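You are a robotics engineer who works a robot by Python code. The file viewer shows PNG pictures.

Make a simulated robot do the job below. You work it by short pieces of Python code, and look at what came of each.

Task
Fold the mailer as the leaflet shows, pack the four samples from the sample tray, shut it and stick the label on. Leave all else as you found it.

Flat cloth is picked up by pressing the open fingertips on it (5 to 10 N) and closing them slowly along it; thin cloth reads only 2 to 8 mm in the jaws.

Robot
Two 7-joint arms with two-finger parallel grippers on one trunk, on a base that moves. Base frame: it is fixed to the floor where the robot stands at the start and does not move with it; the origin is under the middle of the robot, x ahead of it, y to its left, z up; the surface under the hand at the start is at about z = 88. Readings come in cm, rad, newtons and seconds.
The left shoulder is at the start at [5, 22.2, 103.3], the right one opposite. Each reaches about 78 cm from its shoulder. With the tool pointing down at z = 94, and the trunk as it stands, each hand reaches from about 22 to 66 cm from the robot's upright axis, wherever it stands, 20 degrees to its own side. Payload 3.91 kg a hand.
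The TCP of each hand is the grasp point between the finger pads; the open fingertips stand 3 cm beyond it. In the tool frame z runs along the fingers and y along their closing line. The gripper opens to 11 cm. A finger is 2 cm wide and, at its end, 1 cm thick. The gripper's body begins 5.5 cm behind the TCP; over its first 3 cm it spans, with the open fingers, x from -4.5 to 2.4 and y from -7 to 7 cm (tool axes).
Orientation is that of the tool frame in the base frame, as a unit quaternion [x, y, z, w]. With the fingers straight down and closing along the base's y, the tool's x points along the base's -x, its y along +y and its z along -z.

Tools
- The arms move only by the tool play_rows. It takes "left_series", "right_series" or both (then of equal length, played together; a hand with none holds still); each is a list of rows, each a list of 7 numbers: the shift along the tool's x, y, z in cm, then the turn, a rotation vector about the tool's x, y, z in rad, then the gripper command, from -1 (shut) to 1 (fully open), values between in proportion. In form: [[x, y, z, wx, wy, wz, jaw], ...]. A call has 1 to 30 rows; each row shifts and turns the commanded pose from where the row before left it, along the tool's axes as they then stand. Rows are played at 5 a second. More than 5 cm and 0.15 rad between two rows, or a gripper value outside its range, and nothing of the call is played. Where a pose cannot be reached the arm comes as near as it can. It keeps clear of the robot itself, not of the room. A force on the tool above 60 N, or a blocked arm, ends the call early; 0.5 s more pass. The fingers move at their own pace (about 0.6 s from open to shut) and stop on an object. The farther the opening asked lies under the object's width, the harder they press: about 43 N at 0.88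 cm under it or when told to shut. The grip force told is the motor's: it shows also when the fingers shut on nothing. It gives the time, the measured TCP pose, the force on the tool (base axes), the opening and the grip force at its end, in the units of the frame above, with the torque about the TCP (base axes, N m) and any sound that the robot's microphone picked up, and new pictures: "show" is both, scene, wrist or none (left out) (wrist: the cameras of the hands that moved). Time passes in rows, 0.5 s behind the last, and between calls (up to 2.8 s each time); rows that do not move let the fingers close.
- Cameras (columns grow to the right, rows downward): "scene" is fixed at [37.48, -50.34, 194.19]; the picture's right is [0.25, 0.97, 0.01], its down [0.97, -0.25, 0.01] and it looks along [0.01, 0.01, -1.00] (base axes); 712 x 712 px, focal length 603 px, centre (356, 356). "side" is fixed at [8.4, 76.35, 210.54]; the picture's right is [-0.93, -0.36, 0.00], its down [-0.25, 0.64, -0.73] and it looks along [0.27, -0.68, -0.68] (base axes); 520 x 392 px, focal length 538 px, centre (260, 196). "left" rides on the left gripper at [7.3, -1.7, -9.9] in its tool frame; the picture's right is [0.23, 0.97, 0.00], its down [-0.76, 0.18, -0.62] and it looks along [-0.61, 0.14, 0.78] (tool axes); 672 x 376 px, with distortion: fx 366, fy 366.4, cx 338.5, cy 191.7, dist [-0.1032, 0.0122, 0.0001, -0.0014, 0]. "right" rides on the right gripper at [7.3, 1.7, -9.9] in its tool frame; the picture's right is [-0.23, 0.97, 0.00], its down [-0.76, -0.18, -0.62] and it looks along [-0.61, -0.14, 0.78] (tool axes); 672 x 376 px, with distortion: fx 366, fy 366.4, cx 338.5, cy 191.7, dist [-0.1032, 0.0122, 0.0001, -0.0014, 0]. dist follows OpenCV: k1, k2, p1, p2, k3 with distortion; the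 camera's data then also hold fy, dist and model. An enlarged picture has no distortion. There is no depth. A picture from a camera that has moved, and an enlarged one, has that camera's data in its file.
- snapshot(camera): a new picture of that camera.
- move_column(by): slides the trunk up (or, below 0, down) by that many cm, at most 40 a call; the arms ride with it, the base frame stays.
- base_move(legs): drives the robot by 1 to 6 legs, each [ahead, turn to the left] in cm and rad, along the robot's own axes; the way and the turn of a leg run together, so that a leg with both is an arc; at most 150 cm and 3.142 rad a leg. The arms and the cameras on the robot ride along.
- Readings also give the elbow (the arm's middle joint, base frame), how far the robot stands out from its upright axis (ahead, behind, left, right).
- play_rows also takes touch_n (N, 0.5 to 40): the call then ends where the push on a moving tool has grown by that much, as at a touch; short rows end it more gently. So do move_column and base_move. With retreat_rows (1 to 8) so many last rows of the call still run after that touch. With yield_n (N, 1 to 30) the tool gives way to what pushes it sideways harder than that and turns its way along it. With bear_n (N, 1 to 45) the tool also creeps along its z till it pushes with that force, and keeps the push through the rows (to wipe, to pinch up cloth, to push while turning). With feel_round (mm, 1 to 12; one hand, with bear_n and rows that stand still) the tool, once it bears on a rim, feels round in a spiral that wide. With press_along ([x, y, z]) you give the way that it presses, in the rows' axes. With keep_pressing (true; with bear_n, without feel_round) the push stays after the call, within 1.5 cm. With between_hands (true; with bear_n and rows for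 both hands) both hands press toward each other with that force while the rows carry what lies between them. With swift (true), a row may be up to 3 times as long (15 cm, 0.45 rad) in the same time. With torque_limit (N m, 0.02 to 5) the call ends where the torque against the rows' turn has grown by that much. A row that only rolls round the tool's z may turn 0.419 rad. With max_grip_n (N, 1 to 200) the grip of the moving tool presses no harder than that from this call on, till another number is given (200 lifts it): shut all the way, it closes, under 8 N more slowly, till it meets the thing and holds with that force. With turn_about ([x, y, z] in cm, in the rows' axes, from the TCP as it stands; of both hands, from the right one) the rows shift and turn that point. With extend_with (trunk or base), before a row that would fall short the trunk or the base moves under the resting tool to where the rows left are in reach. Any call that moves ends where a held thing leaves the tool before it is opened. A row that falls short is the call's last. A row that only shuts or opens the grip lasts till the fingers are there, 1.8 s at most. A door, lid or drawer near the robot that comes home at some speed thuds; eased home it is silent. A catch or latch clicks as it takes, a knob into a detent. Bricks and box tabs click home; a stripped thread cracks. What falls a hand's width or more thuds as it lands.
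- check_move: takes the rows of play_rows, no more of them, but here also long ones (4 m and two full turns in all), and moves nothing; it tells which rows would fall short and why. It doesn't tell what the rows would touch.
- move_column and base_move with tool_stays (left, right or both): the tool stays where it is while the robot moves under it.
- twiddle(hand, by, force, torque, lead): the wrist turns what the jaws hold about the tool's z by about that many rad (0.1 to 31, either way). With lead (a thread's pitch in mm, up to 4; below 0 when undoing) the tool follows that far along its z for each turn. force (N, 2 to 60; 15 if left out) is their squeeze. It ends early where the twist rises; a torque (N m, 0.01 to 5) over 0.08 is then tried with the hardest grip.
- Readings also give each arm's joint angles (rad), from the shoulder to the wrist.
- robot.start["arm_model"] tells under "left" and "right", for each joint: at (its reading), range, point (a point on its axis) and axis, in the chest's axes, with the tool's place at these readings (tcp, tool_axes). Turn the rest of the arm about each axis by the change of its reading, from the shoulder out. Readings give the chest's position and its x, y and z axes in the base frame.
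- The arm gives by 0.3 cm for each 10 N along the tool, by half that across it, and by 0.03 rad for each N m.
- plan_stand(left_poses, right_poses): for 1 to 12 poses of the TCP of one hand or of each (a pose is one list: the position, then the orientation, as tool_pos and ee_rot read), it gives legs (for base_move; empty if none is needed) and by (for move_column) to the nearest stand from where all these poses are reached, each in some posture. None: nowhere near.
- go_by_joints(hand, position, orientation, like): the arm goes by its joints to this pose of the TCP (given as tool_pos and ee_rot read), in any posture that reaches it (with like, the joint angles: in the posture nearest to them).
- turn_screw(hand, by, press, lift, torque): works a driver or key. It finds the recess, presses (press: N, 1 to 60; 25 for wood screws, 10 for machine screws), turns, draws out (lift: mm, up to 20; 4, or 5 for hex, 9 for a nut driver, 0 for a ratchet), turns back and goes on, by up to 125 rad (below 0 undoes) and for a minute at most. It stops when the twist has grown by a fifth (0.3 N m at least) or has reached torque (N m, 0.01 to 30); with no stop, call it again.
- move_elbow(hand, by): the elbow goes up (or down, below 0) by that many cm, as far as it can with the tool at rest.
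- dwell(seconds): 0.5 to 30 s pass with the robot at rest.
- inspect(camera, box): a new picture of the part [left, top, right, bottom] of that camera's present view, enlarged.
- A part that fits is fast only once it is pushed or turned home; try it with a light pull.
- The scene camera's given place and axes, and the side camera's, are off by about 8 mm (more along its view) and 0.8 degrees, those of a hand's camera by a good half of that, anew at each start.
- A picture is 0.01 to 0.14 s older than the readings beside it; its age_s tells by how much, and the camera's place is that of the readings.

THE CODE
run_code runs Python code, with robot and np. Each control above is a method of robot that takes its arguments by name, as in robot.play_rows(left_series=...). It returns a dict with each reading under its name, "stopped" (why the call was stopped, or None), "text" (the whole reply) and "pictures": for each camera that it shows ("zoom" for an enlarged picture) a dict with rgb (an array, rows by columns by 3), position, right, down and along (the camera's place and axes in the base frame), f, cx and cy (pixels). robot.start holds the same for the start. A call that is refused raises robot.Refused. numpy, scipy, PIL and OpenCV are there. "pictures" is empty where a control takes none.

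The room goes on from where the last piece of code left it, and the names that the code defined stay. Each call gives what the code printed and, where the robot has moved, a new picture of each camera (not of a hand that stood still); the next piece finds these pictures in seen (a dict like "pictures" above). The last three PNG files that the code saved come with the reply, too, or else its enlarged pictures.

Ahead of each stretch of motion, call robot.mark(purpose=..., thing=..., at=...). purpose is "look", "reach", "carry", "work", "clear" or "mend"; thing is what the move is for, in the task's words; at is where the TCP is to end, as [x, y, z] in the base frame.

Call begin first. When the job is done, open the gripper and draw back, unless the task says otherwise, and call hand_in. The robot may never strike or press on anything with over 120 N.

Request:
begin()

```text
The code runs in /workdir/runs/start0.
time_s: 0.0
left_tool_pos: [40.34, -0.23, 106.63]
left_ee_rot: [0.0, 1.0, 0.0, 0.0]
left_contact_force: [-1.1, -0.2, 0.3]
left_ft_torque: [0.02, 0.02, -0.01]
left_finger_gap: 11.01
left_gripper_force: 0.2
left_joint angles: [1.944, 0.166, -1.304, 1.393, -1.243, 1.941, -1.801]
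left_elbow: [32.31, 25.25, 114.65]
right_tool_pos: [29.27, -42.66, 109.06]
right_ee_rot: [0.0, 1.0, 0.0, 0.0]
right_contact_force: [-0.1, -1.1, 0.4]
right_ft_torque: [-0.01, -0.01, -0.02]
right_finger_gap: 10.99
right_gripper_force: 0.0
right_joint angles: [0.218, 1.963, 0.323, 1.765, -1.04, 1.993, -2.81]
right_elbow: [4.14, -49.24, 115.51]
trunk travel left (down, up): [-27.5, 20.7]
robot x, y, heading: [-0.19, -0.03, -0.003]
stands out: [44.9, 29.3, 31.8, 56.2]
chest position: [0.06, 0.01, 103.35]
chest axes: [[1.0, 0.0, 0.0], [0.0, 1.0, 0.0], [0.0, 0.0, 1.0]]
at 0 s; pictures: scene, right, left, side
```

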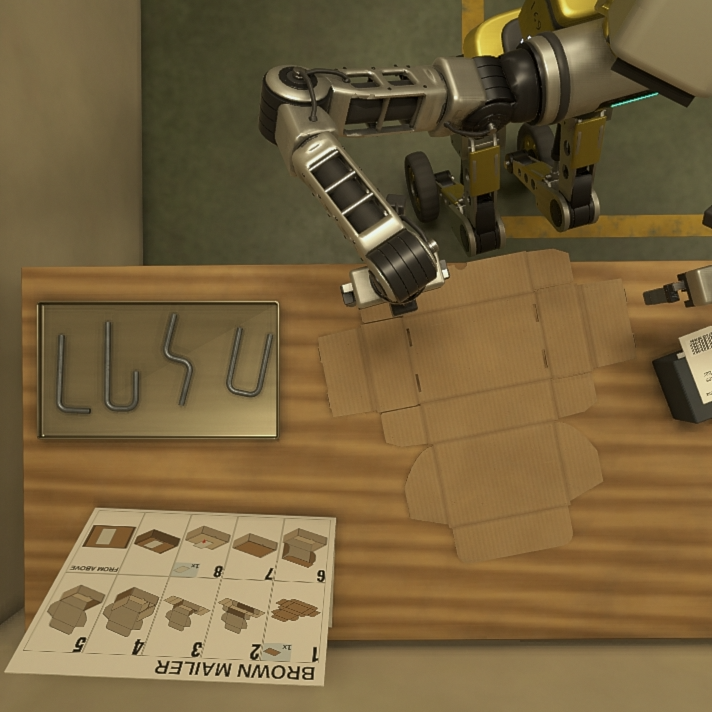

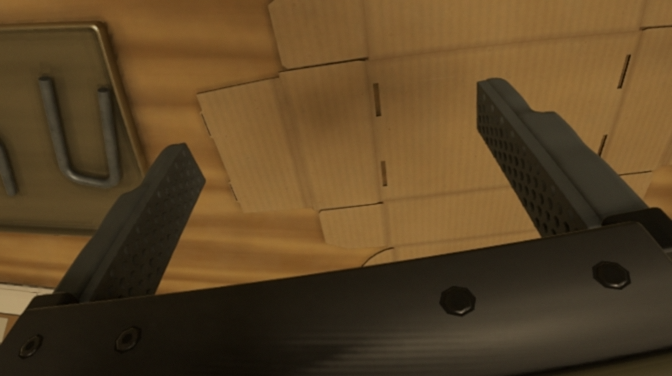

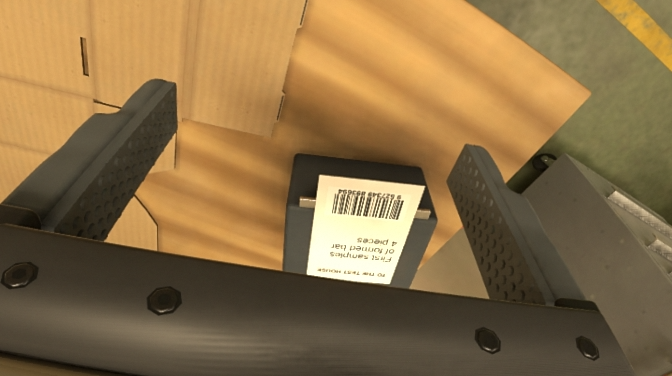

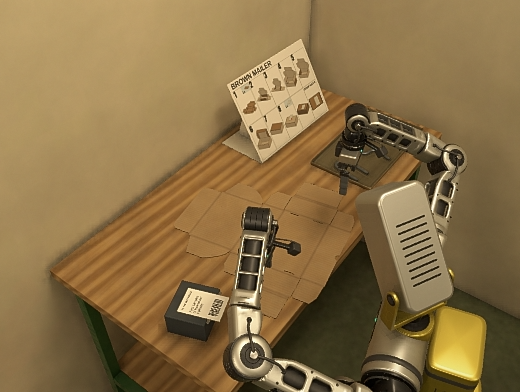

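```python
from PIL import Image
import os
print(robot.start.keys())
for k,v in robot.start['pictures'].items():
    print(k,{a:b for a,b in v.items() if a!='rgb'})
print(robot.start['arm_model'])
def sv(a,name,rot=0,scale=1):
    im=Image.fromarray(np.asarray(a).astype(np.uint8))
    if rot: im=im.rotate(rot,expand=True)
    if scale!=1: im=im.resize((int(im.width*scale),int(im.height*scale)),Image.LANCZOS)
    im.save(name)
r=robot.inspect(camera='scene',box=[0,490,345,700])
print(r['pictures']['zoom']['rgb'].shape)
sv(r['pictures']['zoom']['rgb'],'leaf.png',180)
r=robot.inspect(camera='side',box=[220,30,340,170])
sv(r['pictures']['zoom']['rgb'],'leaf_side.png')
r=robot.inspect(camera='scene',box=[300,230,660,590])
sv(r['pictures']['zoom']['rgb'],'blank.png')
blank0=r['pictures']['zoom']
print({a:b for a,b in blank0.items() if a!='rgb'})
```

```text
dict_keys(['stopped', 'text', 'time_s', 'left_tool_pos', 'left_ee_rot', 'left_contact_force', 'left_ft_torque', 'left_finger_gap', 'left_gripper_force', 'left_joint angles', 'left_elbow', 'right_tool_pos', 'right_ee_rot', 'right_contact_force', 'right_ft_torque', 'right_finger_gap', 'right_gripper_force', 'right_joint angles', 'right_elbow', 'trunk travel left (down, up)', 'robot x, y, heading', 'stands out', 'chest position', 'chest axes', 'pictures', 'arm_model'])
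scene {'position': array([ 37.48, -50.34, 194.19]), 'right': array([0.2542, 0.9671, 0.0072]), 'down': array([ 0.9671, -0.2543,  0.0066]), 'along': array([ 0.0082,  0.0053, -1.    ]), 'f': 602.8, 'cx': 356.0, 'cy': 356.0, 'age_s': 0.098}
right {'position': array([ 21.86, -40.96, 119.06]), 'right': array([2.266e-01, 9.739e-01, 3.000e-04]), 'down': array([ 0.7624, -0.1776,  0.6224]), 'along': array([ 0.6062, -0.1408, -0.7827]), 'f': 366.0, 'cx': 338.5, 'cy': 191.7, 'fy': 366.4, 'dist': array([-1.032e-01,  1.220e-02,  1.000e-04, -1.400e-03,  0.000e+00]), 'model': 'radial', 'age_s': 0.097}
left {'position': array([ 33.  ,  -1.92, 116.66]), 'right': array([-2.273e-01,  9.738e-01,  6.000e-04]), 'down': array([0.7615, 0.1773, 0.6235]), 'along': array([ 0.6071,  0.1422, -0.7818]), 'f': 366.0, 'cx': 338.5, 'cy': 191.7, 'fy': 366.4, 'dist': array([-1.032e-01,  1.220e-02,  1.000e-04, -1.400e-03,  0.000e+00]), 'model': 'radial', 'age_s': 0.093}
side {'position': array([  8.4 ,  76.35, 210.54]), 'right': array([-0.9316, -0.3634,  0.    ]), 'down': array([-0.2483,  0.6364, -0.7303]), 'along': array([ 0.2654, -0.6804, -0.6831]), 'f': 538.5, 'cx': 260.0, 'cy': 196.0, 'age_s': 0.1}
{'left': {'at': [1.94447, 0.16546, -1.30394, 1.39312, -1.24198, 1.94133, -1.80101], 'range': [[-1.15192, 2.96706], [-0.40143, 2.56563], [-2.56563, 2.56563], [0.03491, 2.51327], [-2.86234, 2.86234], [-2.00713, 2.00713], [-3.00197, 3.00197]], 'point': [[5.0, 15.78, 0.0], [5.0, 22.22, 0.0], [13.2, 23.69, 3.21], [32.43, 25.22, 11.32], [36.19, 17.52, 15.26], [40.36, -0.25, 22.36], [40.36, -0.25, 16.86]], 'axis': [[0.0, -1.0, 0.0], [-0.365, 0.0, 0.931], [-0.9183, -0.1647, -0.36], [0.3925, -0.2601, -0.8822], [-0.2131, 0.9073, -0.3624], [0.9735, 0.2286, -0.0002], [0.0002, 0.0002, 1.0]], 'slides': [False, False, False,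 False, False, False, False], 'tcp': [40.36, -0.25, 3.36], 'tool_axes': [[-1.0, -0.0003, 0.0002], [-0.0003, 1.0, -0.0002], [-0.0002, -0.0002, -1.0]]}, 'right': {'at': [0.21747, 1.96402, 0.32306, 1.76505, -1.04004, 1.99264, -2.80928], 'range': [[-1.15192, 2.96706], [-0.40143, 2.56563], [-2.56563, 2.56563], [0.03491, 2.51327], [-2.86234, 2.86234], [-2.00713, 2.00713], [-3.00197, 3.00197]], 'point': [[5.0, -15.78, 0.0], [5.0, -22.22, 0.0], [4.26, -30.47, 3.34], [4.27, -49.47, 12.11], [12.38, -48.49, 16.81], [29.27, -42.66, 24.83], [29.27, -42.66, 19.33]], 'axis': [[0.0, -1.0, 0.0], [-0.9764, 0.0, -0.2158], [-0.0827, -0.9237, 0.3741], [-0.499, 0.3633, 0.7868], [0.8624, 0.2976, 0.4095], [-0.3262, 0.9453, -0.0001], [0.0001, 0.0, -1.0]], 'slides': [False, False, False, False, False, False, False], 'tcp': [29.27, -42.67, 5.83], 'tool_axes': [[-1.0, 0.0, -0.0001], [0.0, 1.0, 0.0], [0.0001, 0.0, -1.0]]}}
(712, 712, 3)
{'position': array([ 37.48, -50.34, 194.19]), 'right': array([0.2542, 0.9671, 0.0072]), 'down': array([ 0.9671, -0.2543,  0.0066]), 'along': array([ 0.0082,  0.0053, -1.    ]), 'f': 1192.2, 'cx': 110.8, 'cy': 249.2, 'age_s': 0.098}
at 0 s; pictures: leaf.png, leaf_side.png, blank.png
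```

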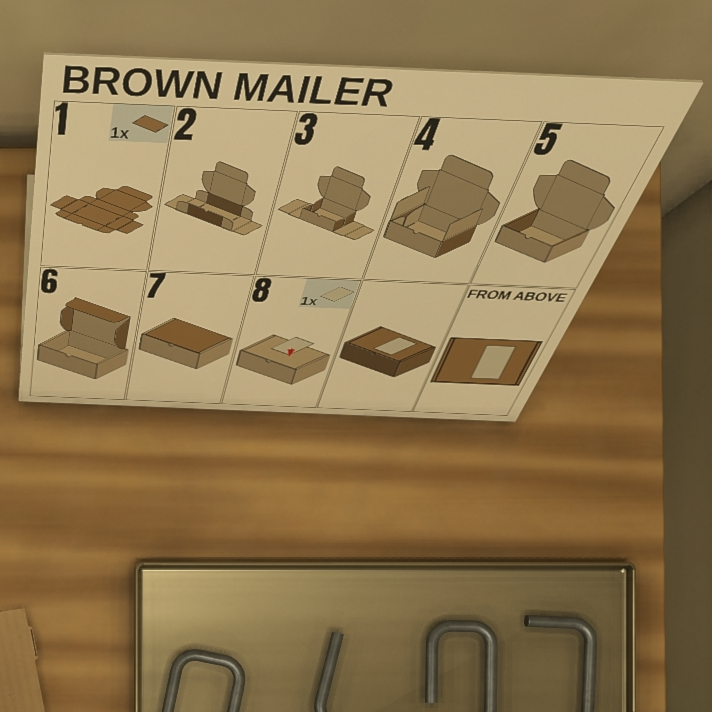

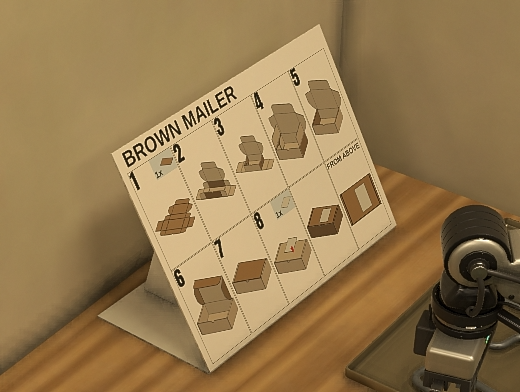

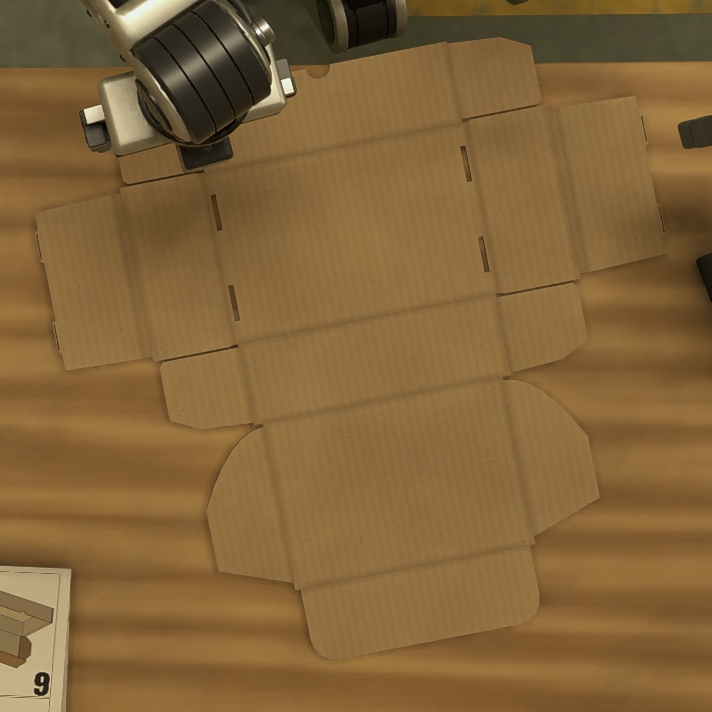

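```python
r=robot.inspect(camera='scene',box=[205,570,330,695])
sv(r['pictures']['zoom']['rgb'],'l12.png',180,1.4)
r=robot.inspect(camera='scene',box=[110,560,225,675])
sv(r['pictures']['zoom']['rgb'],'l34.png',180,1.4)
r=robot.inspect(camera='scene',box=[40,555,155,670])
sv(r['pictures']['zoom']['rgb'],'l45.png',180,1.4)
```

```text
at 0 s; pictures: l12.png, l34.png, l45.png
```

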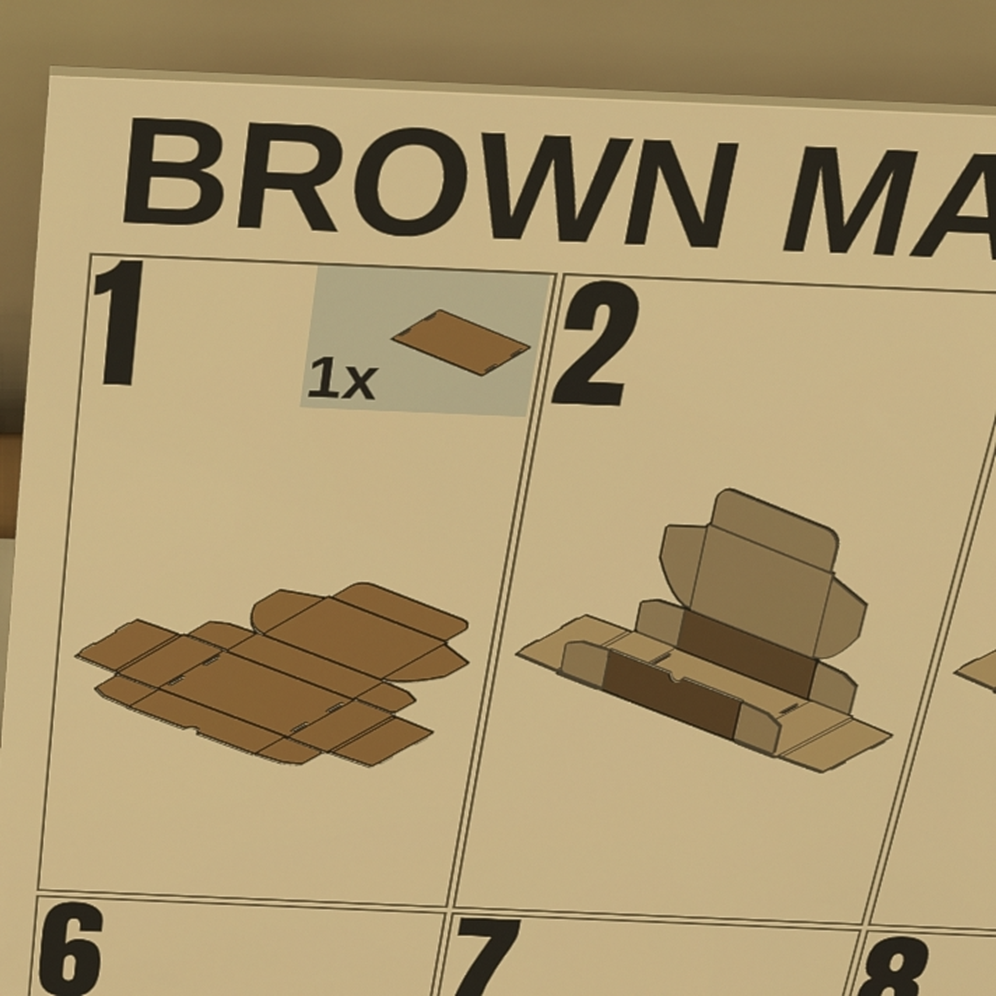

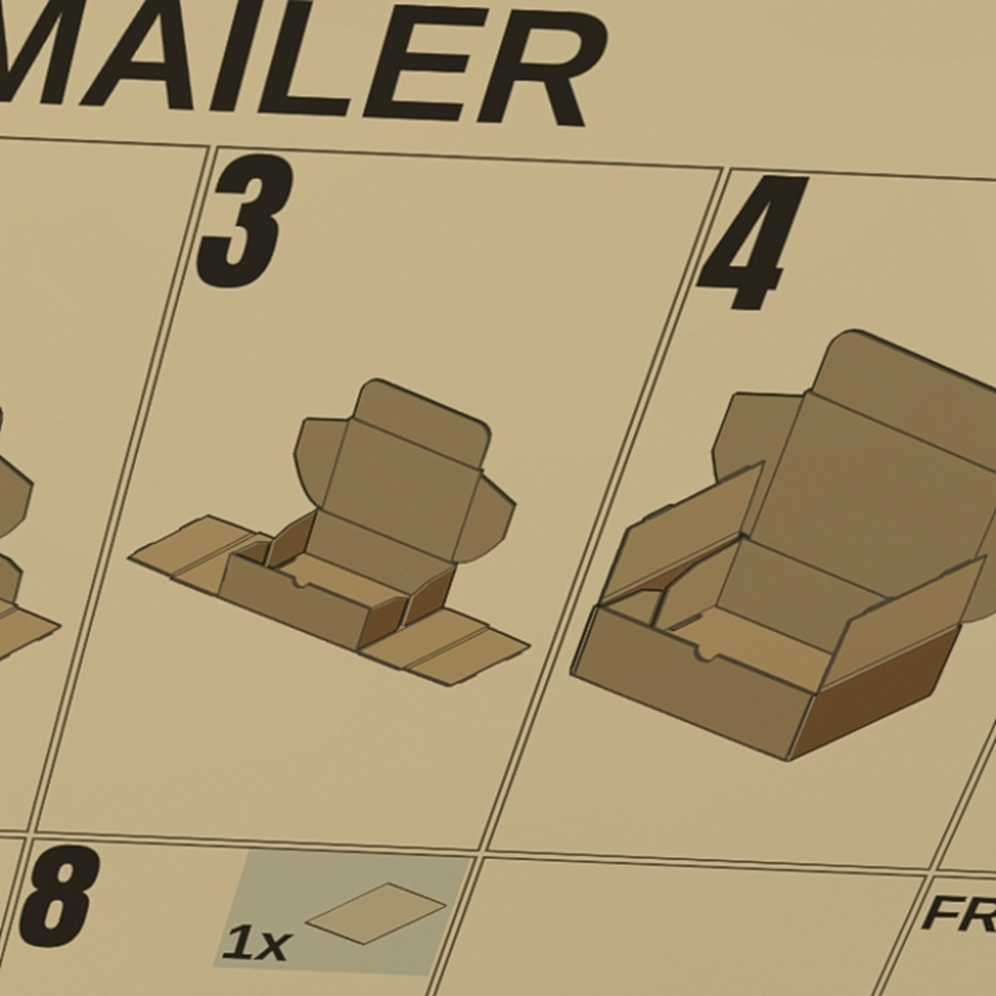

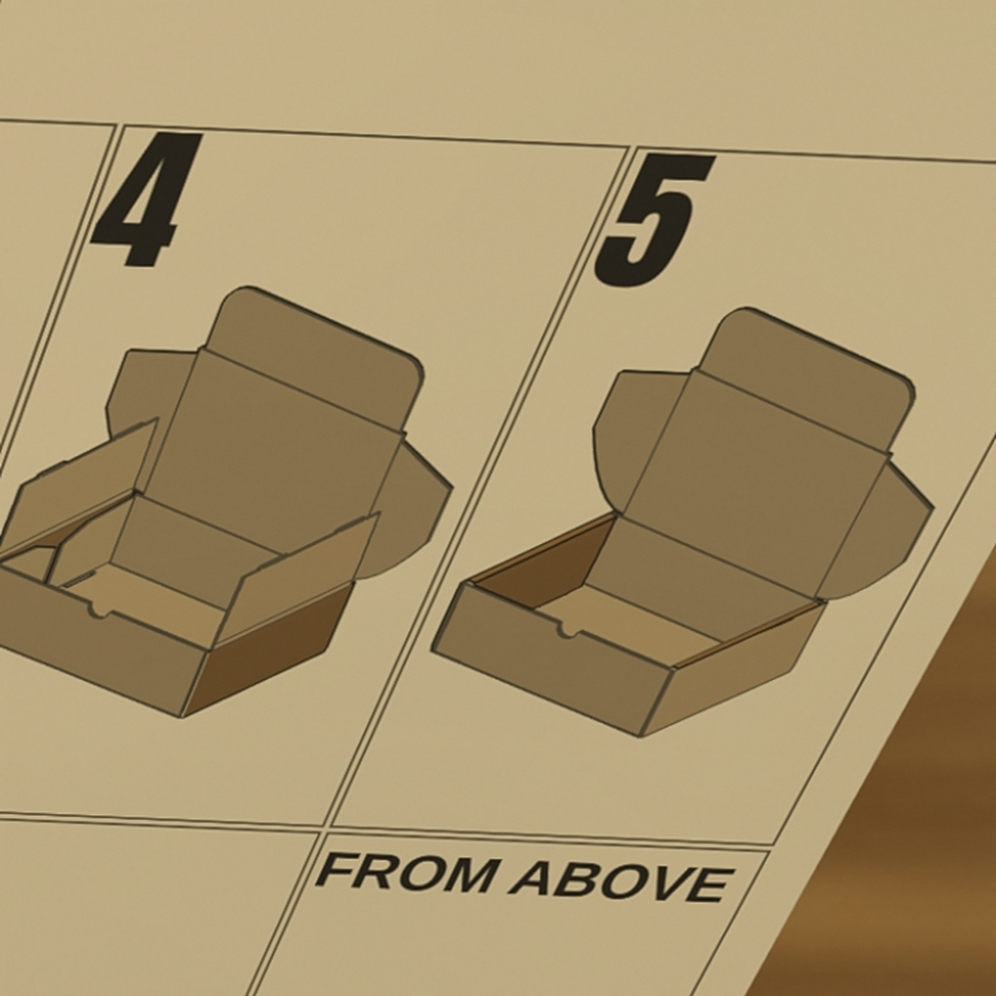

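```python
r=robot.inspect(camera='scene',box=[220,490,335,605])
sv(r['pictures']['zoom']['rgb'],'l67.png',180,1.4)
r=robot.inspect(camera='scene',box=[70,470,235,635])
sv(r['pictures']['zoom']['rgb'],'l89.png',180,1.4)
r=robot.inspect(camera='side',box=[150,260,260,350])
sv(r['pictures']['zoom']['rgb'],'disp.png',0,1.6)
```

```text
at 0 s; pictures: l67.png, l89.png, disp.png
```

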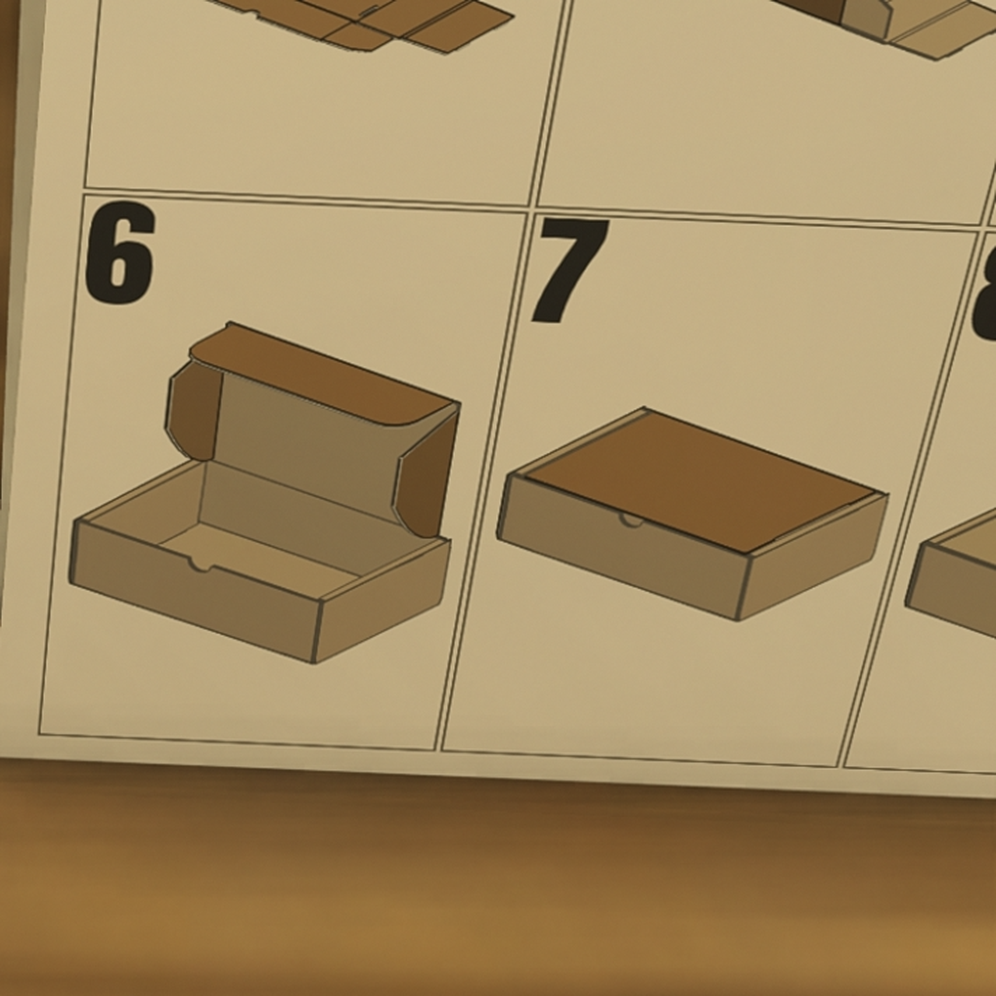

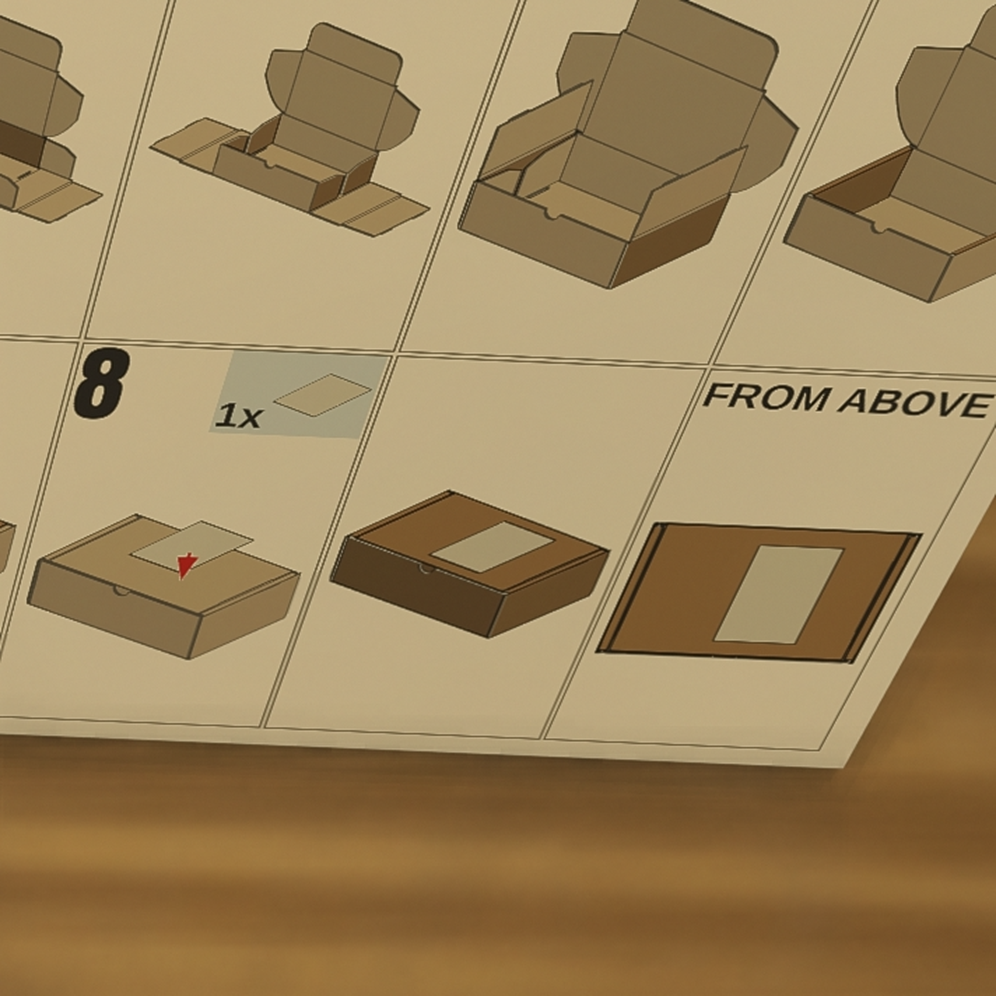

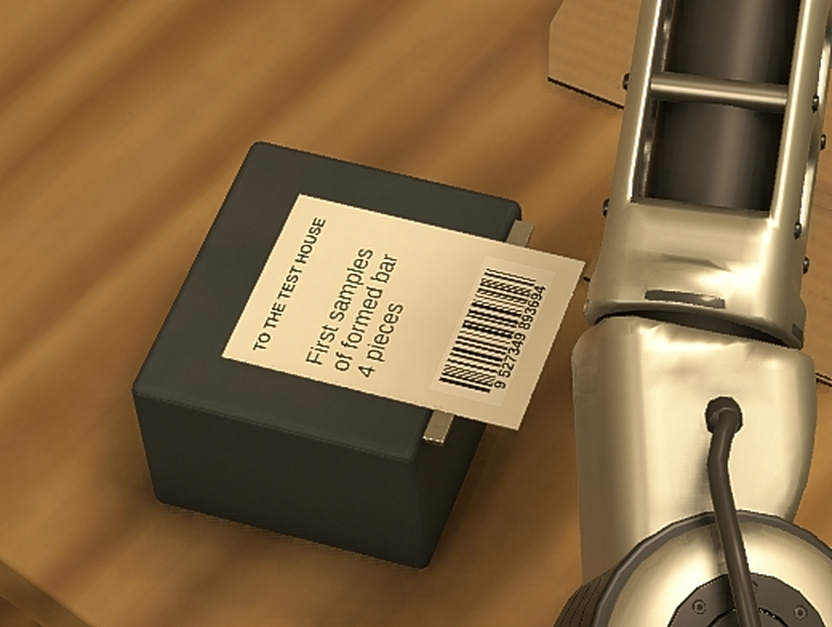

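```python
import cv2
from scipy.spatial.transform import Rotation as Rot
def ray(p,u,v):
    x=(u-p['cx'])/p['f']; y=(v-p['cy'])/p.get('fy',p['f'])
    if 'dist' in p and p['dist'] is not None:
        K=np.array([[p['f'],0,p['cx']],[0,p.get('fy',p['f']),p['cy']],[0,0,1]])
        x,y=cv2.undistortPoints(np.array([[[u,v]]],float),K,np.array(p['dist'],float))[0,0]
    d=np.array(p['along'])+x*np.array(p['right'])+y*np.array(p['down'])
    return np.array(p['position'],float),d/np.linalg.norm(d)
def onz(p,u,v,z):
    o,d=ray(p,u,v); return o+d*(z-o[2])/d[2]
def proj(p,P):
    P=np.atleast_2d(P)-np.array(p['position'])
    x=P@np.array(p['right']); y=P@np.array(p['down']); z=P@np.array(p['along'])
    x=x/z;y=y/z
    if 'dist' in p and p['dist'] is not None:
        k1,k2,p1,p2,k3=p['dist']; r2=x*x+y*y; f=1+k1*r2+k2*r2*r2+k3*r2**3
        x,y=x*f+2*p1*x*y+p2*(r2+2*x*x), y*f+p1*(r2+2*y*y)+2*p2*x*y
    return np.c_[p['cx']+p['f']*x,p['cy']+p.get('fy',p['f'])*y]
def tri(obs):
    A=np.zeros((3,3));b=np.zeros(3)
    rs=[ray(*o) for o in obs]
    for o,d in rs:
        M=np.eye(3)-np.outer(d,d);A+=M;b+=M@o
    X=np.linalg.solve(A,b)
    return X,[round(float(np.linalg.norm(np.cross(X-o,d))),2) for o,d in rs]
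def zoom(cam,box):
    return robot.inspect(camera=cam,box=[int(b) for b in box])['pictures']['zoom']
np.set_printoptions(precision=2,suppress=True,linewidth=160)
zA=zoom('scene',[490,235,650,395]); sv(zA['rgb'],'zA.png',0,1.4)
zB=zoom('scene',[305,295,465,455]); sv(zB['rgb'],'zB.png',0,1.4)
zC=zoom('scene',[390,360,620,590]); sv(zC['rgb'],'zC.png',0,1.4)
```

```text
at 0 s; pictures: zA.png, zB.png, zC.png
```

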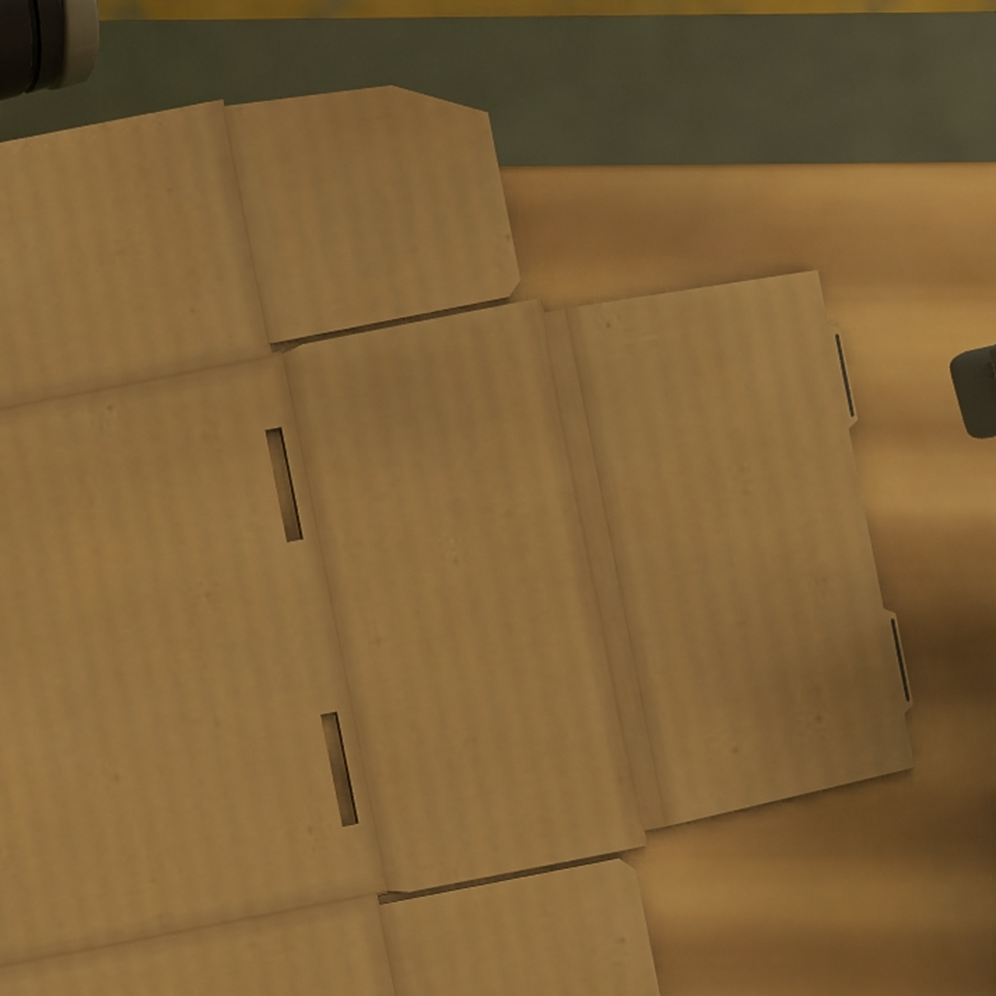

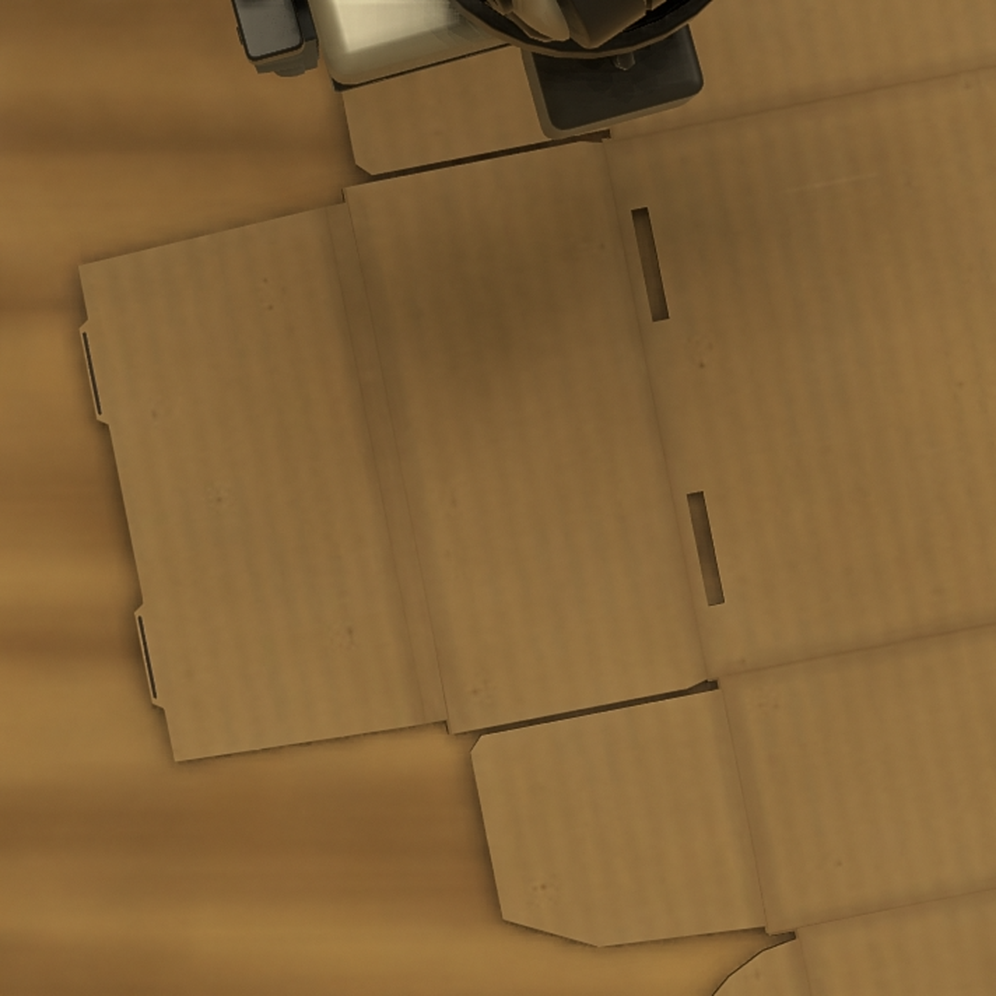

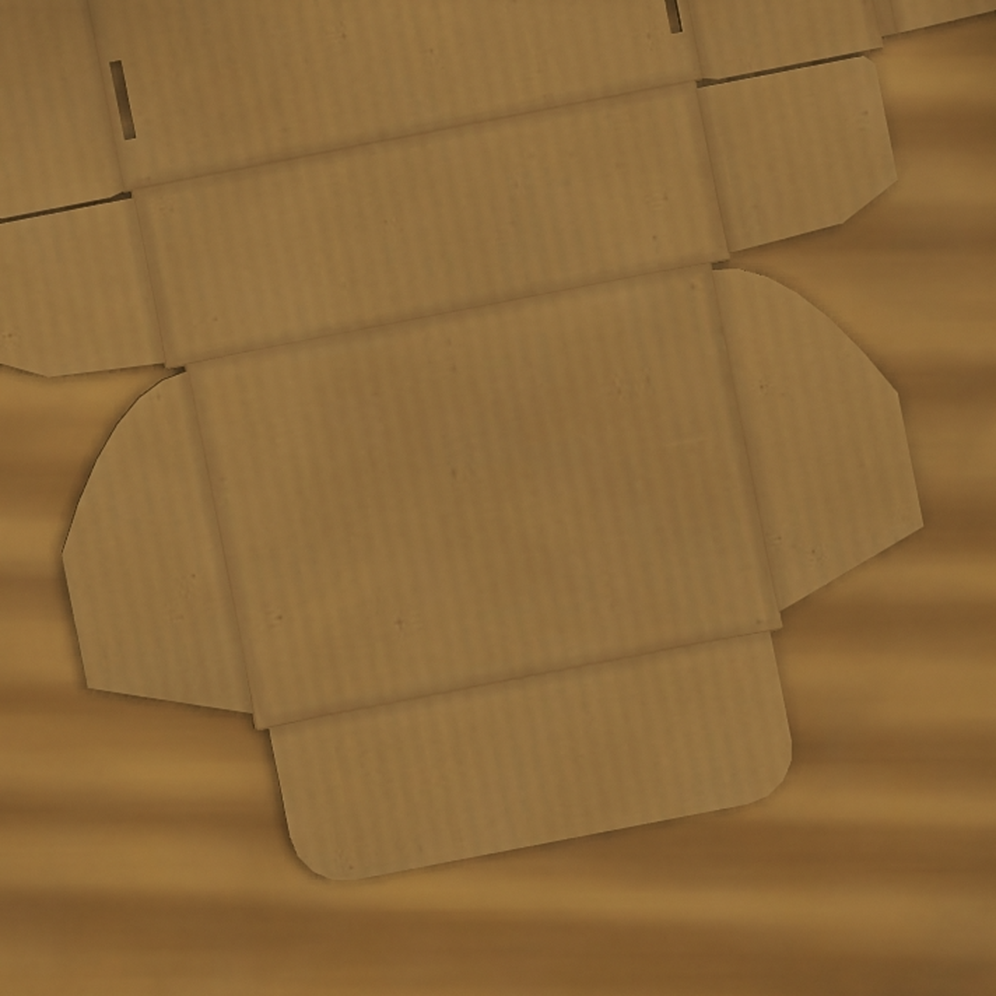

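```python
Z=88.2
def pts(z,d,s=1.4,Z=Z): return {k:onz(z,u/s,v/s,Z) for k,(u,v) in d.items()}
A=pts(zA,dict(fwL_top=(222,100),fwL_bot=(272,351),feL_t1=(393,85),feL_t2=(488,112),feL_b=(520,281),feL_b2=(509,297),sL_f=(541,299),sL_b=(646,846),spL_f=(566,309),spL_b=(667,826),iL_f=(818,270),iL_b=(913,768),
  slotLf1=(265,430),slotLf2=(282,428),slotLf3=(303,539),slotLf4=(287,542),slotLb1=(320,714),slotLb2=(336,712),slotLb3=(358,823),slotLb4=(342,826),bLb=(377,893),bLf=(284,352),sLb0=(388,891),tabLf=(842,325),tabLb=(913,707),edge1=(500,166),edge2=(990,162)))
B=pts(zB,dict(sR_f=(343,188),sR_b=(449,734),spR_f=(326,207),spR_b=(425,724),iR_f=(79,266),iR_b=(175,761),slotRf1=(631,210),slotRf2=(647,208),slotRf3=(669,318),slotRf4=(653,321),slotRb1=(687,494),slotRb2=(703,491),slotRb3=(725,602),slotRb4=(708,605),bRf=(609,138),bRb=(717,681),sRb0=(707,680),bwR_top=(767,934),lidR0=(795,934),beR1=(471,751),beR2=(503,918),beR3=(601,946)))
C=pts(zC,dict(bwL_top=(729,260),lidL0=(711,263),lidR0c=(184,367),lidL1=(781,628),lidR1=(256,729),tuckL=(771,631),tuckR=(270,728),tuckE1=(345,880),tuckE2=(745,804),dL1=(898,393),dL2=(923,526),dL3=(779,610),dR1=(62,553),dR2=(88,688),dR3=(253,713)))
PT={**A,**B,**C}
cen=np.mean([PT[k] for k in PT if k.startswith('slot')],0)
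ey=np.mean([PT[k] for k in PT if k.startswith('slotL')],0)-np.mean([PT[k] for k in PT if k.startswith('slotR')],0); ey/=np.linalg.norm(ey)
ex=np.cross(ey,[0,0,1])
print(cen,ex,ey,np.degrees(np.arctan2(ex[1],ex[0])))
for k,v in PT.items(): print(k,v[:2],np.array([(v-cen)@ex,(v-cen)@ey]))
zr=zoom('right',[180,0,672,275]); sv(zr['rgb'],'zr.png',0,1.5)
zl=zoom('left',[0,0,460,290]); sv(zl['rgb'],'zl.png',0,1.5)
zs=zoom('side',[165,165,385,330]); sv(zs['rgb'],'zs.png',0,2)
```

```text
[ 42.38 -28.82  88.2 ] [ 1.   -0.06  0.  ] [0.06 1.   0.  ] -3.7036446366993
fwL_top [ 28.08 -16.21] [-15.09  11.66]
fwL_bot [ 35.29 -16.63] [-7.87 11.71]
feL_t1 [ 28.89 -11.42] [-14.59  16.49]
feL_t2 [30.31 -9.01] [-13.33  18.99]
feL_b [35.16 -9.33] [-8.47 18.98]
feL_b2 [35.52 -9.75] [-8.09 18.59]
sL_f [35.8  -8.89] [-7.86 19.47]
sL_b [51.53 -9.9 ] [ 7.9  19.47]
spL_f [36.25 -8.27] [-7.45 20.11]
spL_b [51.13 -9.18] [ 7.46 20.16]
iL_f [37.   -1.08] [-7.17 27.33]
iL_b [51.32 -2.01] [ 7.19 27.33]
slotLf1 [ 37.4  -17.38] [-5.71 11.09]
slotLf2 [ 37.47 -16.9 ] [-5.68 11.57]
slotLf3 [ 40.65 -17.12] [-2.48 11.56]
slotLf4 [ 40.62 -17.58] [-2.49 11.1 ]
slotLb1 [ 45.56 -17.9 ] [ 2.47 11.1 ]
slotLb2 [ 45.62 -17.45] [ 2.5  11.55]
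slotLb3 [ 48.82 -17.64] [ 5.7  11.57]
slotLb4 [ 48.79 -18.1 ] [ 5.7  11.11]
bLb [ 50.87 -17.62] [ 7.75 11.73]
bLf [ 35.4  -16.31] [-7.77 12.03]
sLb0 [ 50.9 -17.3] [ 7.75 12.04]
tabLf [38.68 -0.81] [-5.51 27.71]
tabLb [49.65 -1.58] [ 5.49 27.65]
edge1 [31.87 -9.06] [-11.77  19.03]
edge2 [35.28  4.41] [-9.24 32.7 ]
sR_f [ 33.29 -47.71] [ -7.85 -19.44]
sR_b [ 48.96 -48.73] [  7.85 -19.45]
spR_f [ 33.69 -48.31] [ -7.42 -20.01]
spR_b [ 48.52 -49.32] [  7.45 -20.06]
iR_f [ 33.53 -55.47] [ -7.11 -27.17]
iR_b [ 47.73 -56.41] [  7.12 -27.19]
slotRf1 [ 35.96 -40.  ] [ -5.69 -11.58]
slotRf2 [ 36.02 -39.55] [ -5.66 -11.12]
slotRf3 [ 39.18 -39.74] [ -2.49 -11.1 ]
slotRf4 [ 39.15 -40.2 ] [ -2.5  -11.56]
slotRb1 [ 44.12 -40.51] [  2.48 -11.55]
slotRb2 [ 44.15 -40.05] [  2.49 -11.09]
slotRb3 [ 47.34 -40.24] [  5.69 -11.08]
slotRb4 [ 47.3  -40.73] [  5.68 -11.57]
bRf [ 33.83 -40.09] [ -7.8 -11.8]
bRb [ 49.45 -41.03] [  7.84 -11.73]
sRb0 [ 49.35 -41.29] [  7.75 -12.  ]
bwR_top [ 56.73 -41.47] [ 15.13 -11.7 ]
lidR0 [ 56.93 -40.71] [ 15.29 -10.92]
beR1 [ 49.59 -48.25] [  8.44 -18.93]
beR2 [ 54.39 -48.58] [ 13.25 -18.94]
beR3 [ 55.86 -46.1 ] [ 14.56 -16.38]
bwL_top [ 58.33 -18.15] [15.23 11.67]
lidL0 [ 58.27 -18.89] [15.21 10.93]
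lidR0c [ 56.88 -40.72] [ 15.24 -10.94]
lidL1 [ 73.39 -19.88] [30.37 10.92]
lidR1 [ 71.9  -41.62] [ 30.28 -10.87]
tuckL [ 73.41 -20.31] [30.41 10.5 ]
tuckR [ 72.   -41.06] [ 30.35 -10.31]
tuckE1 [ 78.78 -39.68] [37.03 -8.49]
tuckE2 [ 79.97 -23.11] [37.14  8.12]
dL1 [ 65.34 -12.85] [21.88 17.42]
dL2 [ 70.85 -13.23] [27.4 17.4]
dL3 [ 72.66 -19.78] [29.63 10.98]
dR1 [ 62.94 -47.44] [ 21.71 -17.26]
dR2 [ 68.53 -47.81] [ 27.32 -17.27]
dR3 [ 71.23 -41.58] [ 29.61 -10.87]
at 0 s; pictures: zr.png, zl.png, zs.png
```

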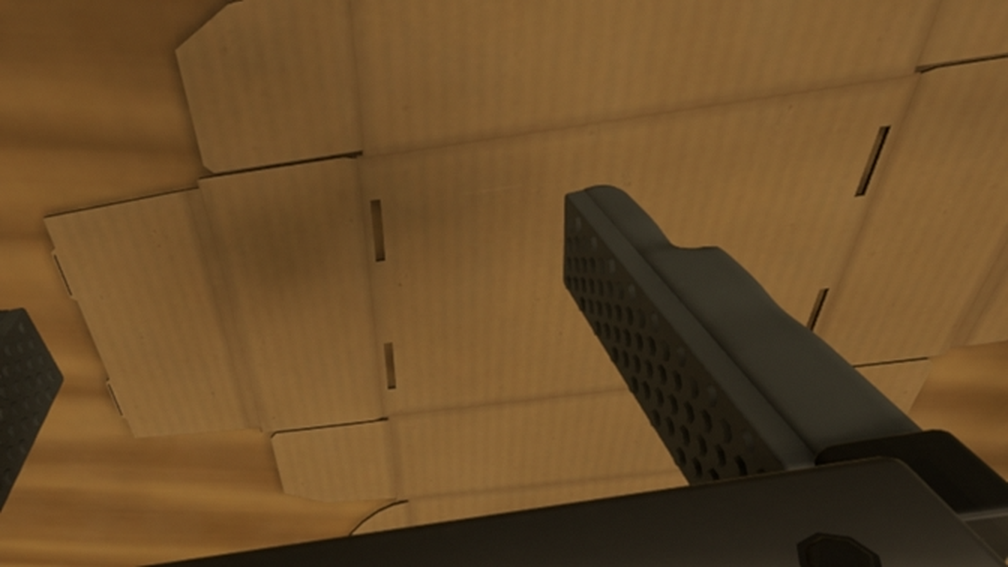

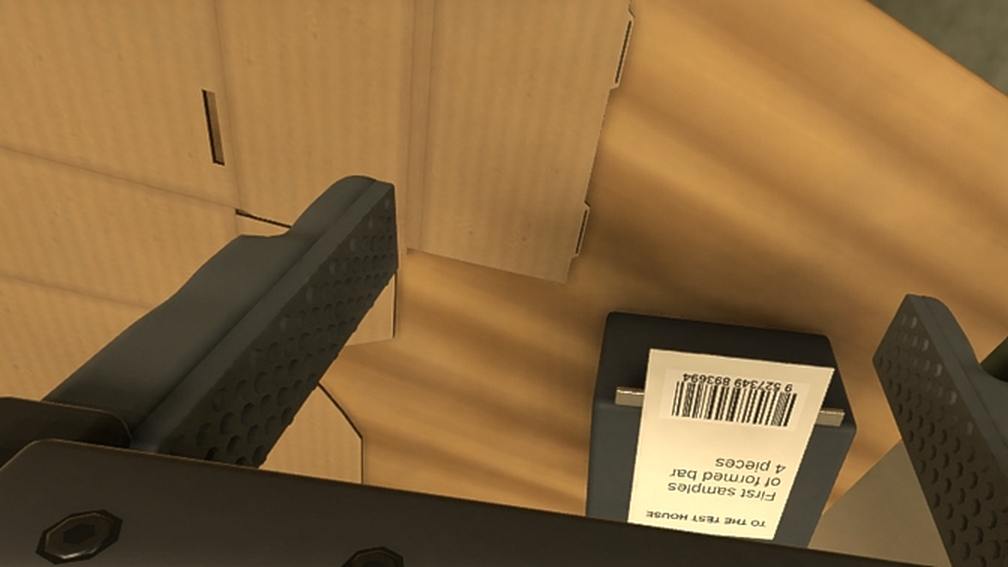

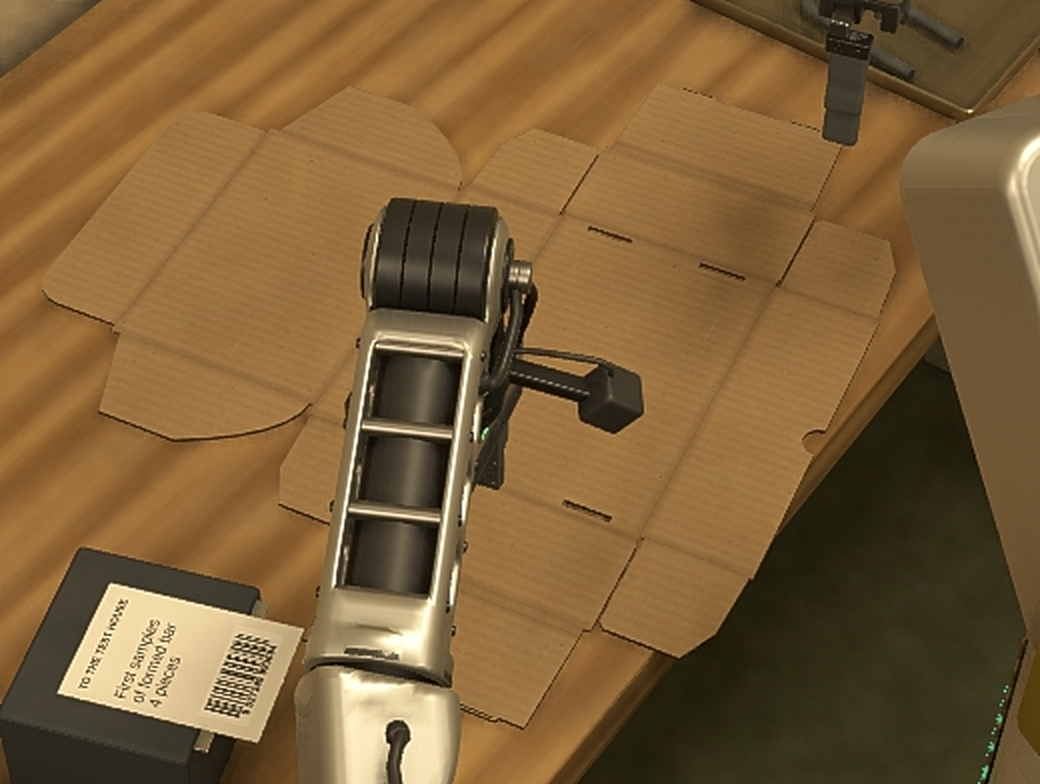

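```python
oR={k:(u/1.5,v/1.5) for k,(u,v) in dict(iR_f=(45,216),iR_b=(135,437),sR_f=(198,179),slotRf1=(370,200),slotRf2=(381,199),slotRf3=(385,260),slotRf4=(375,261),slotRb1=(384,343),slotRb2=(393,343),slotRb3=(396,388),slotRb4=(387,389),
   slotLf1=(880,127),slotLf2=(890,126),slotLf3=(864,195),slotLf4=(855,196),slotLb1=(820,290),slotLb2=(829,289),bRf=(362,154),beR2=(284,492),sL_b=(953,347),feR2=(176,49)).items()}
oL={k:(u/1.5,v/1.5) for k,(u,v) in dict(slotLb1=(201,89),slotLb2=(213,91),slotLb3=(225,165),slotLb4=(214,163),iL_b=(566,282),bLb=(236,209),dL1=(361,438),sL_b=(407,253)).items()}
oS={k:(u/2,v/2) for k,(u,v) in dict(iL_f=(524,728),feL_t1=(680,657),feL_t2=None or (680,657),fwL_top=(751,580),iR_b=(659,84),dR2=(351,87),dL2=(99,411),dL1=(176,440),lidL1=(114,325),feR2=(889,241),beR2=(532,128),sR_f=(813,212),bLf=(639,540),bRf=(779,285),bRb=(562,213)).items()}
del oS['feL_t1']
rawA=dict(fwL_top=(222,100),feL_t1=(393,85),feL_t2=(488,112),sL_f=(541,299),sL_b=(646,846),iL_f=(818,270),iL_b=(913,768),slotLf1=(265,430),slotLf2=(282,428),slotLf3=(303,539),slotLf4=(287,542),slotLb1=(320,714),slotLb2=(336,712),slotLb3=(358,823),slotLb4=(342,826),bLb=(377,893),bLf=(284,352))
for k in PT:
    o=[]
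    uv=proj(blank0,PT[k])[0]; o.append((blank0,uv[0],uv[1]))
    tag='c'
    if k in oR: o.append((zr,*oR[k])); tag+='R'
    if k in oL: o.append((zl,*oL[k])); tag+='L'
    if k in oS: o.append((zs,*oS[k])); tag+='S'
    if len(o)>1:
        X,e=tri(o); print(k,tag,X,e, 'R',onz(zr,*oR[k],88.2)[:2]-PT[k][:2] if k in oR else '', 'L',onz(zl,*oL[k],88.2)[:2]-PT[k][:2] if k in oL else '','S',onz(zs,*oS[k],88.2)[:2]-PT[k][:2] if k in oS else '')
a=zoom('left',[240,40,352,152]); sv(a['rgb'],'a.png',0,1.5)
a=zoom('right',[170,80,282,220]); sv(a['rgb'],'b.png',0,1.5)
a=zoom('left',[100,60,240,200]); sv(a['rgb'],'c.png',0,1.5)
```

```text
fwL_top cS [ 26.78 -16.55  88.41] [1.34, 1.34] R  L  S [-2.57 -0.79]
feL_t2 cS [29.02 -9.51 88.77] [1.36, 1.36] R  L  S [-2.54 -1.17]
sL_b cRL [ 50.5  -10.94  88.91] [1.14, 0.58, 0.82] R [-1.14 -0.6 ] L [-1.02 -1.99] S 
iL_f cS [35.7  -1.71 88.89] [1.32, 1.32] R  L  S [-2.46 -1.26]
iL_b cL [50.45 -3.36 89.49] [0.95, 0.95] R  L [-0.96 -2.01] S 
slotLf1 cR [ 37.33 -16.77  86.45] [0.09, 0.09] R [-0.94 -0.61] L  S 
slotLf2 cR [ 37.41 -16.28  86.4 ] [0.08, 0.08] R [-0.96 -0.67] L  S 
slotLf3 cR [ 40.69 -16.58  86.54] [0.02, 0.02] R [-0.94 -0.69] L  S 
slotLf4 cR [ 40.64 -17.04  86.55] [0.04, 0.04] R [-0.95 -0.64] L  S 
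slotLb1 cRL [ 44.65 -18.91  89.17] [1.06, 0.49, 0.7] R [-0.77 -0.72] L [-0.99 -2.15] S 
slotLb2 cRL [ 44.68 -18.47  89.15] [1.09, 0.48, 0.74] R [-0.79 -0.72] L [-1.08 -2.13] S 
slotLb3 cL [ 47.85 -18.53  89.8 ] [0.86, 0.86] R  L [-1.   -2.12] S 
slotLb4 cL [ 47.84 -18.97  89.81] [0.84, 0.84] R  L [-0.96 -2.12] S 
bLb cL [ 49.92 -18.52  89.7 ] [0.84, 0.84] R  L [-0.91 -2.08] S 
bLf cS [ 33.99 -16.78  88.73] [1.45, 1.45] R  L  S [-2.75 -1.12]
sR_f cRS [ 31.79 -48.23  88.35] [1.6, 0.27, 1.46] R [-1.52 -0.82] L  S [-2.91 -0.94]
iR_f cR [ 32.76 -56.1   87.52] [0.95, 0.95] R [-1.71 -0.91] L  S 
iR_b cRS [ 45.89 -56.93  88.71] [1.86, 0.39, 1.73] R [-1.4  -1.24] L  S [-3.46 -0.99]
slotRf1 cR [ 35.8  -40.29  85.64] [0.54, 0.54] R [-1.35 -0.82] L  S 
slotRf2 cR [ 35.89 -39.77  85.55] [0.49, 0.49] R [-1.34 -0.75] L  S 
slotRf3 cR [ 39.12 -40.06  86.09] [0.54, 0.54] R [-1.28 -0.88] L  S 
slotRf4 cR [ 39.06 -40.57  86.11] [0.58, 0.58] R [-1.31 -0.92] L  S 
slotRb1 cR [ 44.11 -40.93  86.63] [0.57, 0.57] R [-1.21 -0.95] L  S 
slotRb2 cR [ 44.15 -40.44  86.72] [0.54, 0.54] R [-1.13 -0.92] L  S 
slotRb3 cR [ 47.37 -40.7   86.88] [0.59, 0.59] R [-1.15 -1.03] L  S 
slotRb4 cR [ 47.31 -41.22  86.92] [0.62, 0.62] R [-1.16 -1.06] L  S 
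bRf cRS [ 32.25 -40.61  88.41] [1.67, 0.21, 1.67] R [-1.46 -0.72] L  S [-3.19 -1.02]
bRb cS [ 47.75 -41.41  89.02] [1.61, 1.61] R  L  S [-3.07 -1.28]
beR2 cRS [ 52.67 -49.23  88.73] [1.73, 0.45, 1.57] R [-1.18 -1.26] L  S [-3.16 -1.06]
lidL1 cS [ 71.18 -20.73  89.79] [1.59, 1.59] R  L  S [-3.17 -1.89]
dL1 cLS [ 63.28 -14.02  89.35] [1.79, 0.63, 1.49] R  L [-1.02 -2.3 ] S [-3.18 -1.53]
dL2 cS [ 68.87 -14.06  89.39] [1.55, 1.55] R  L  S [-3.1  -1.54]
dR2 cS [ 66.34 -48.13  89.29] [1.81, 1.81] R  L  S [-3.63 -1.19]
at 0 s; pictures: a.png, b.png, c.png
```

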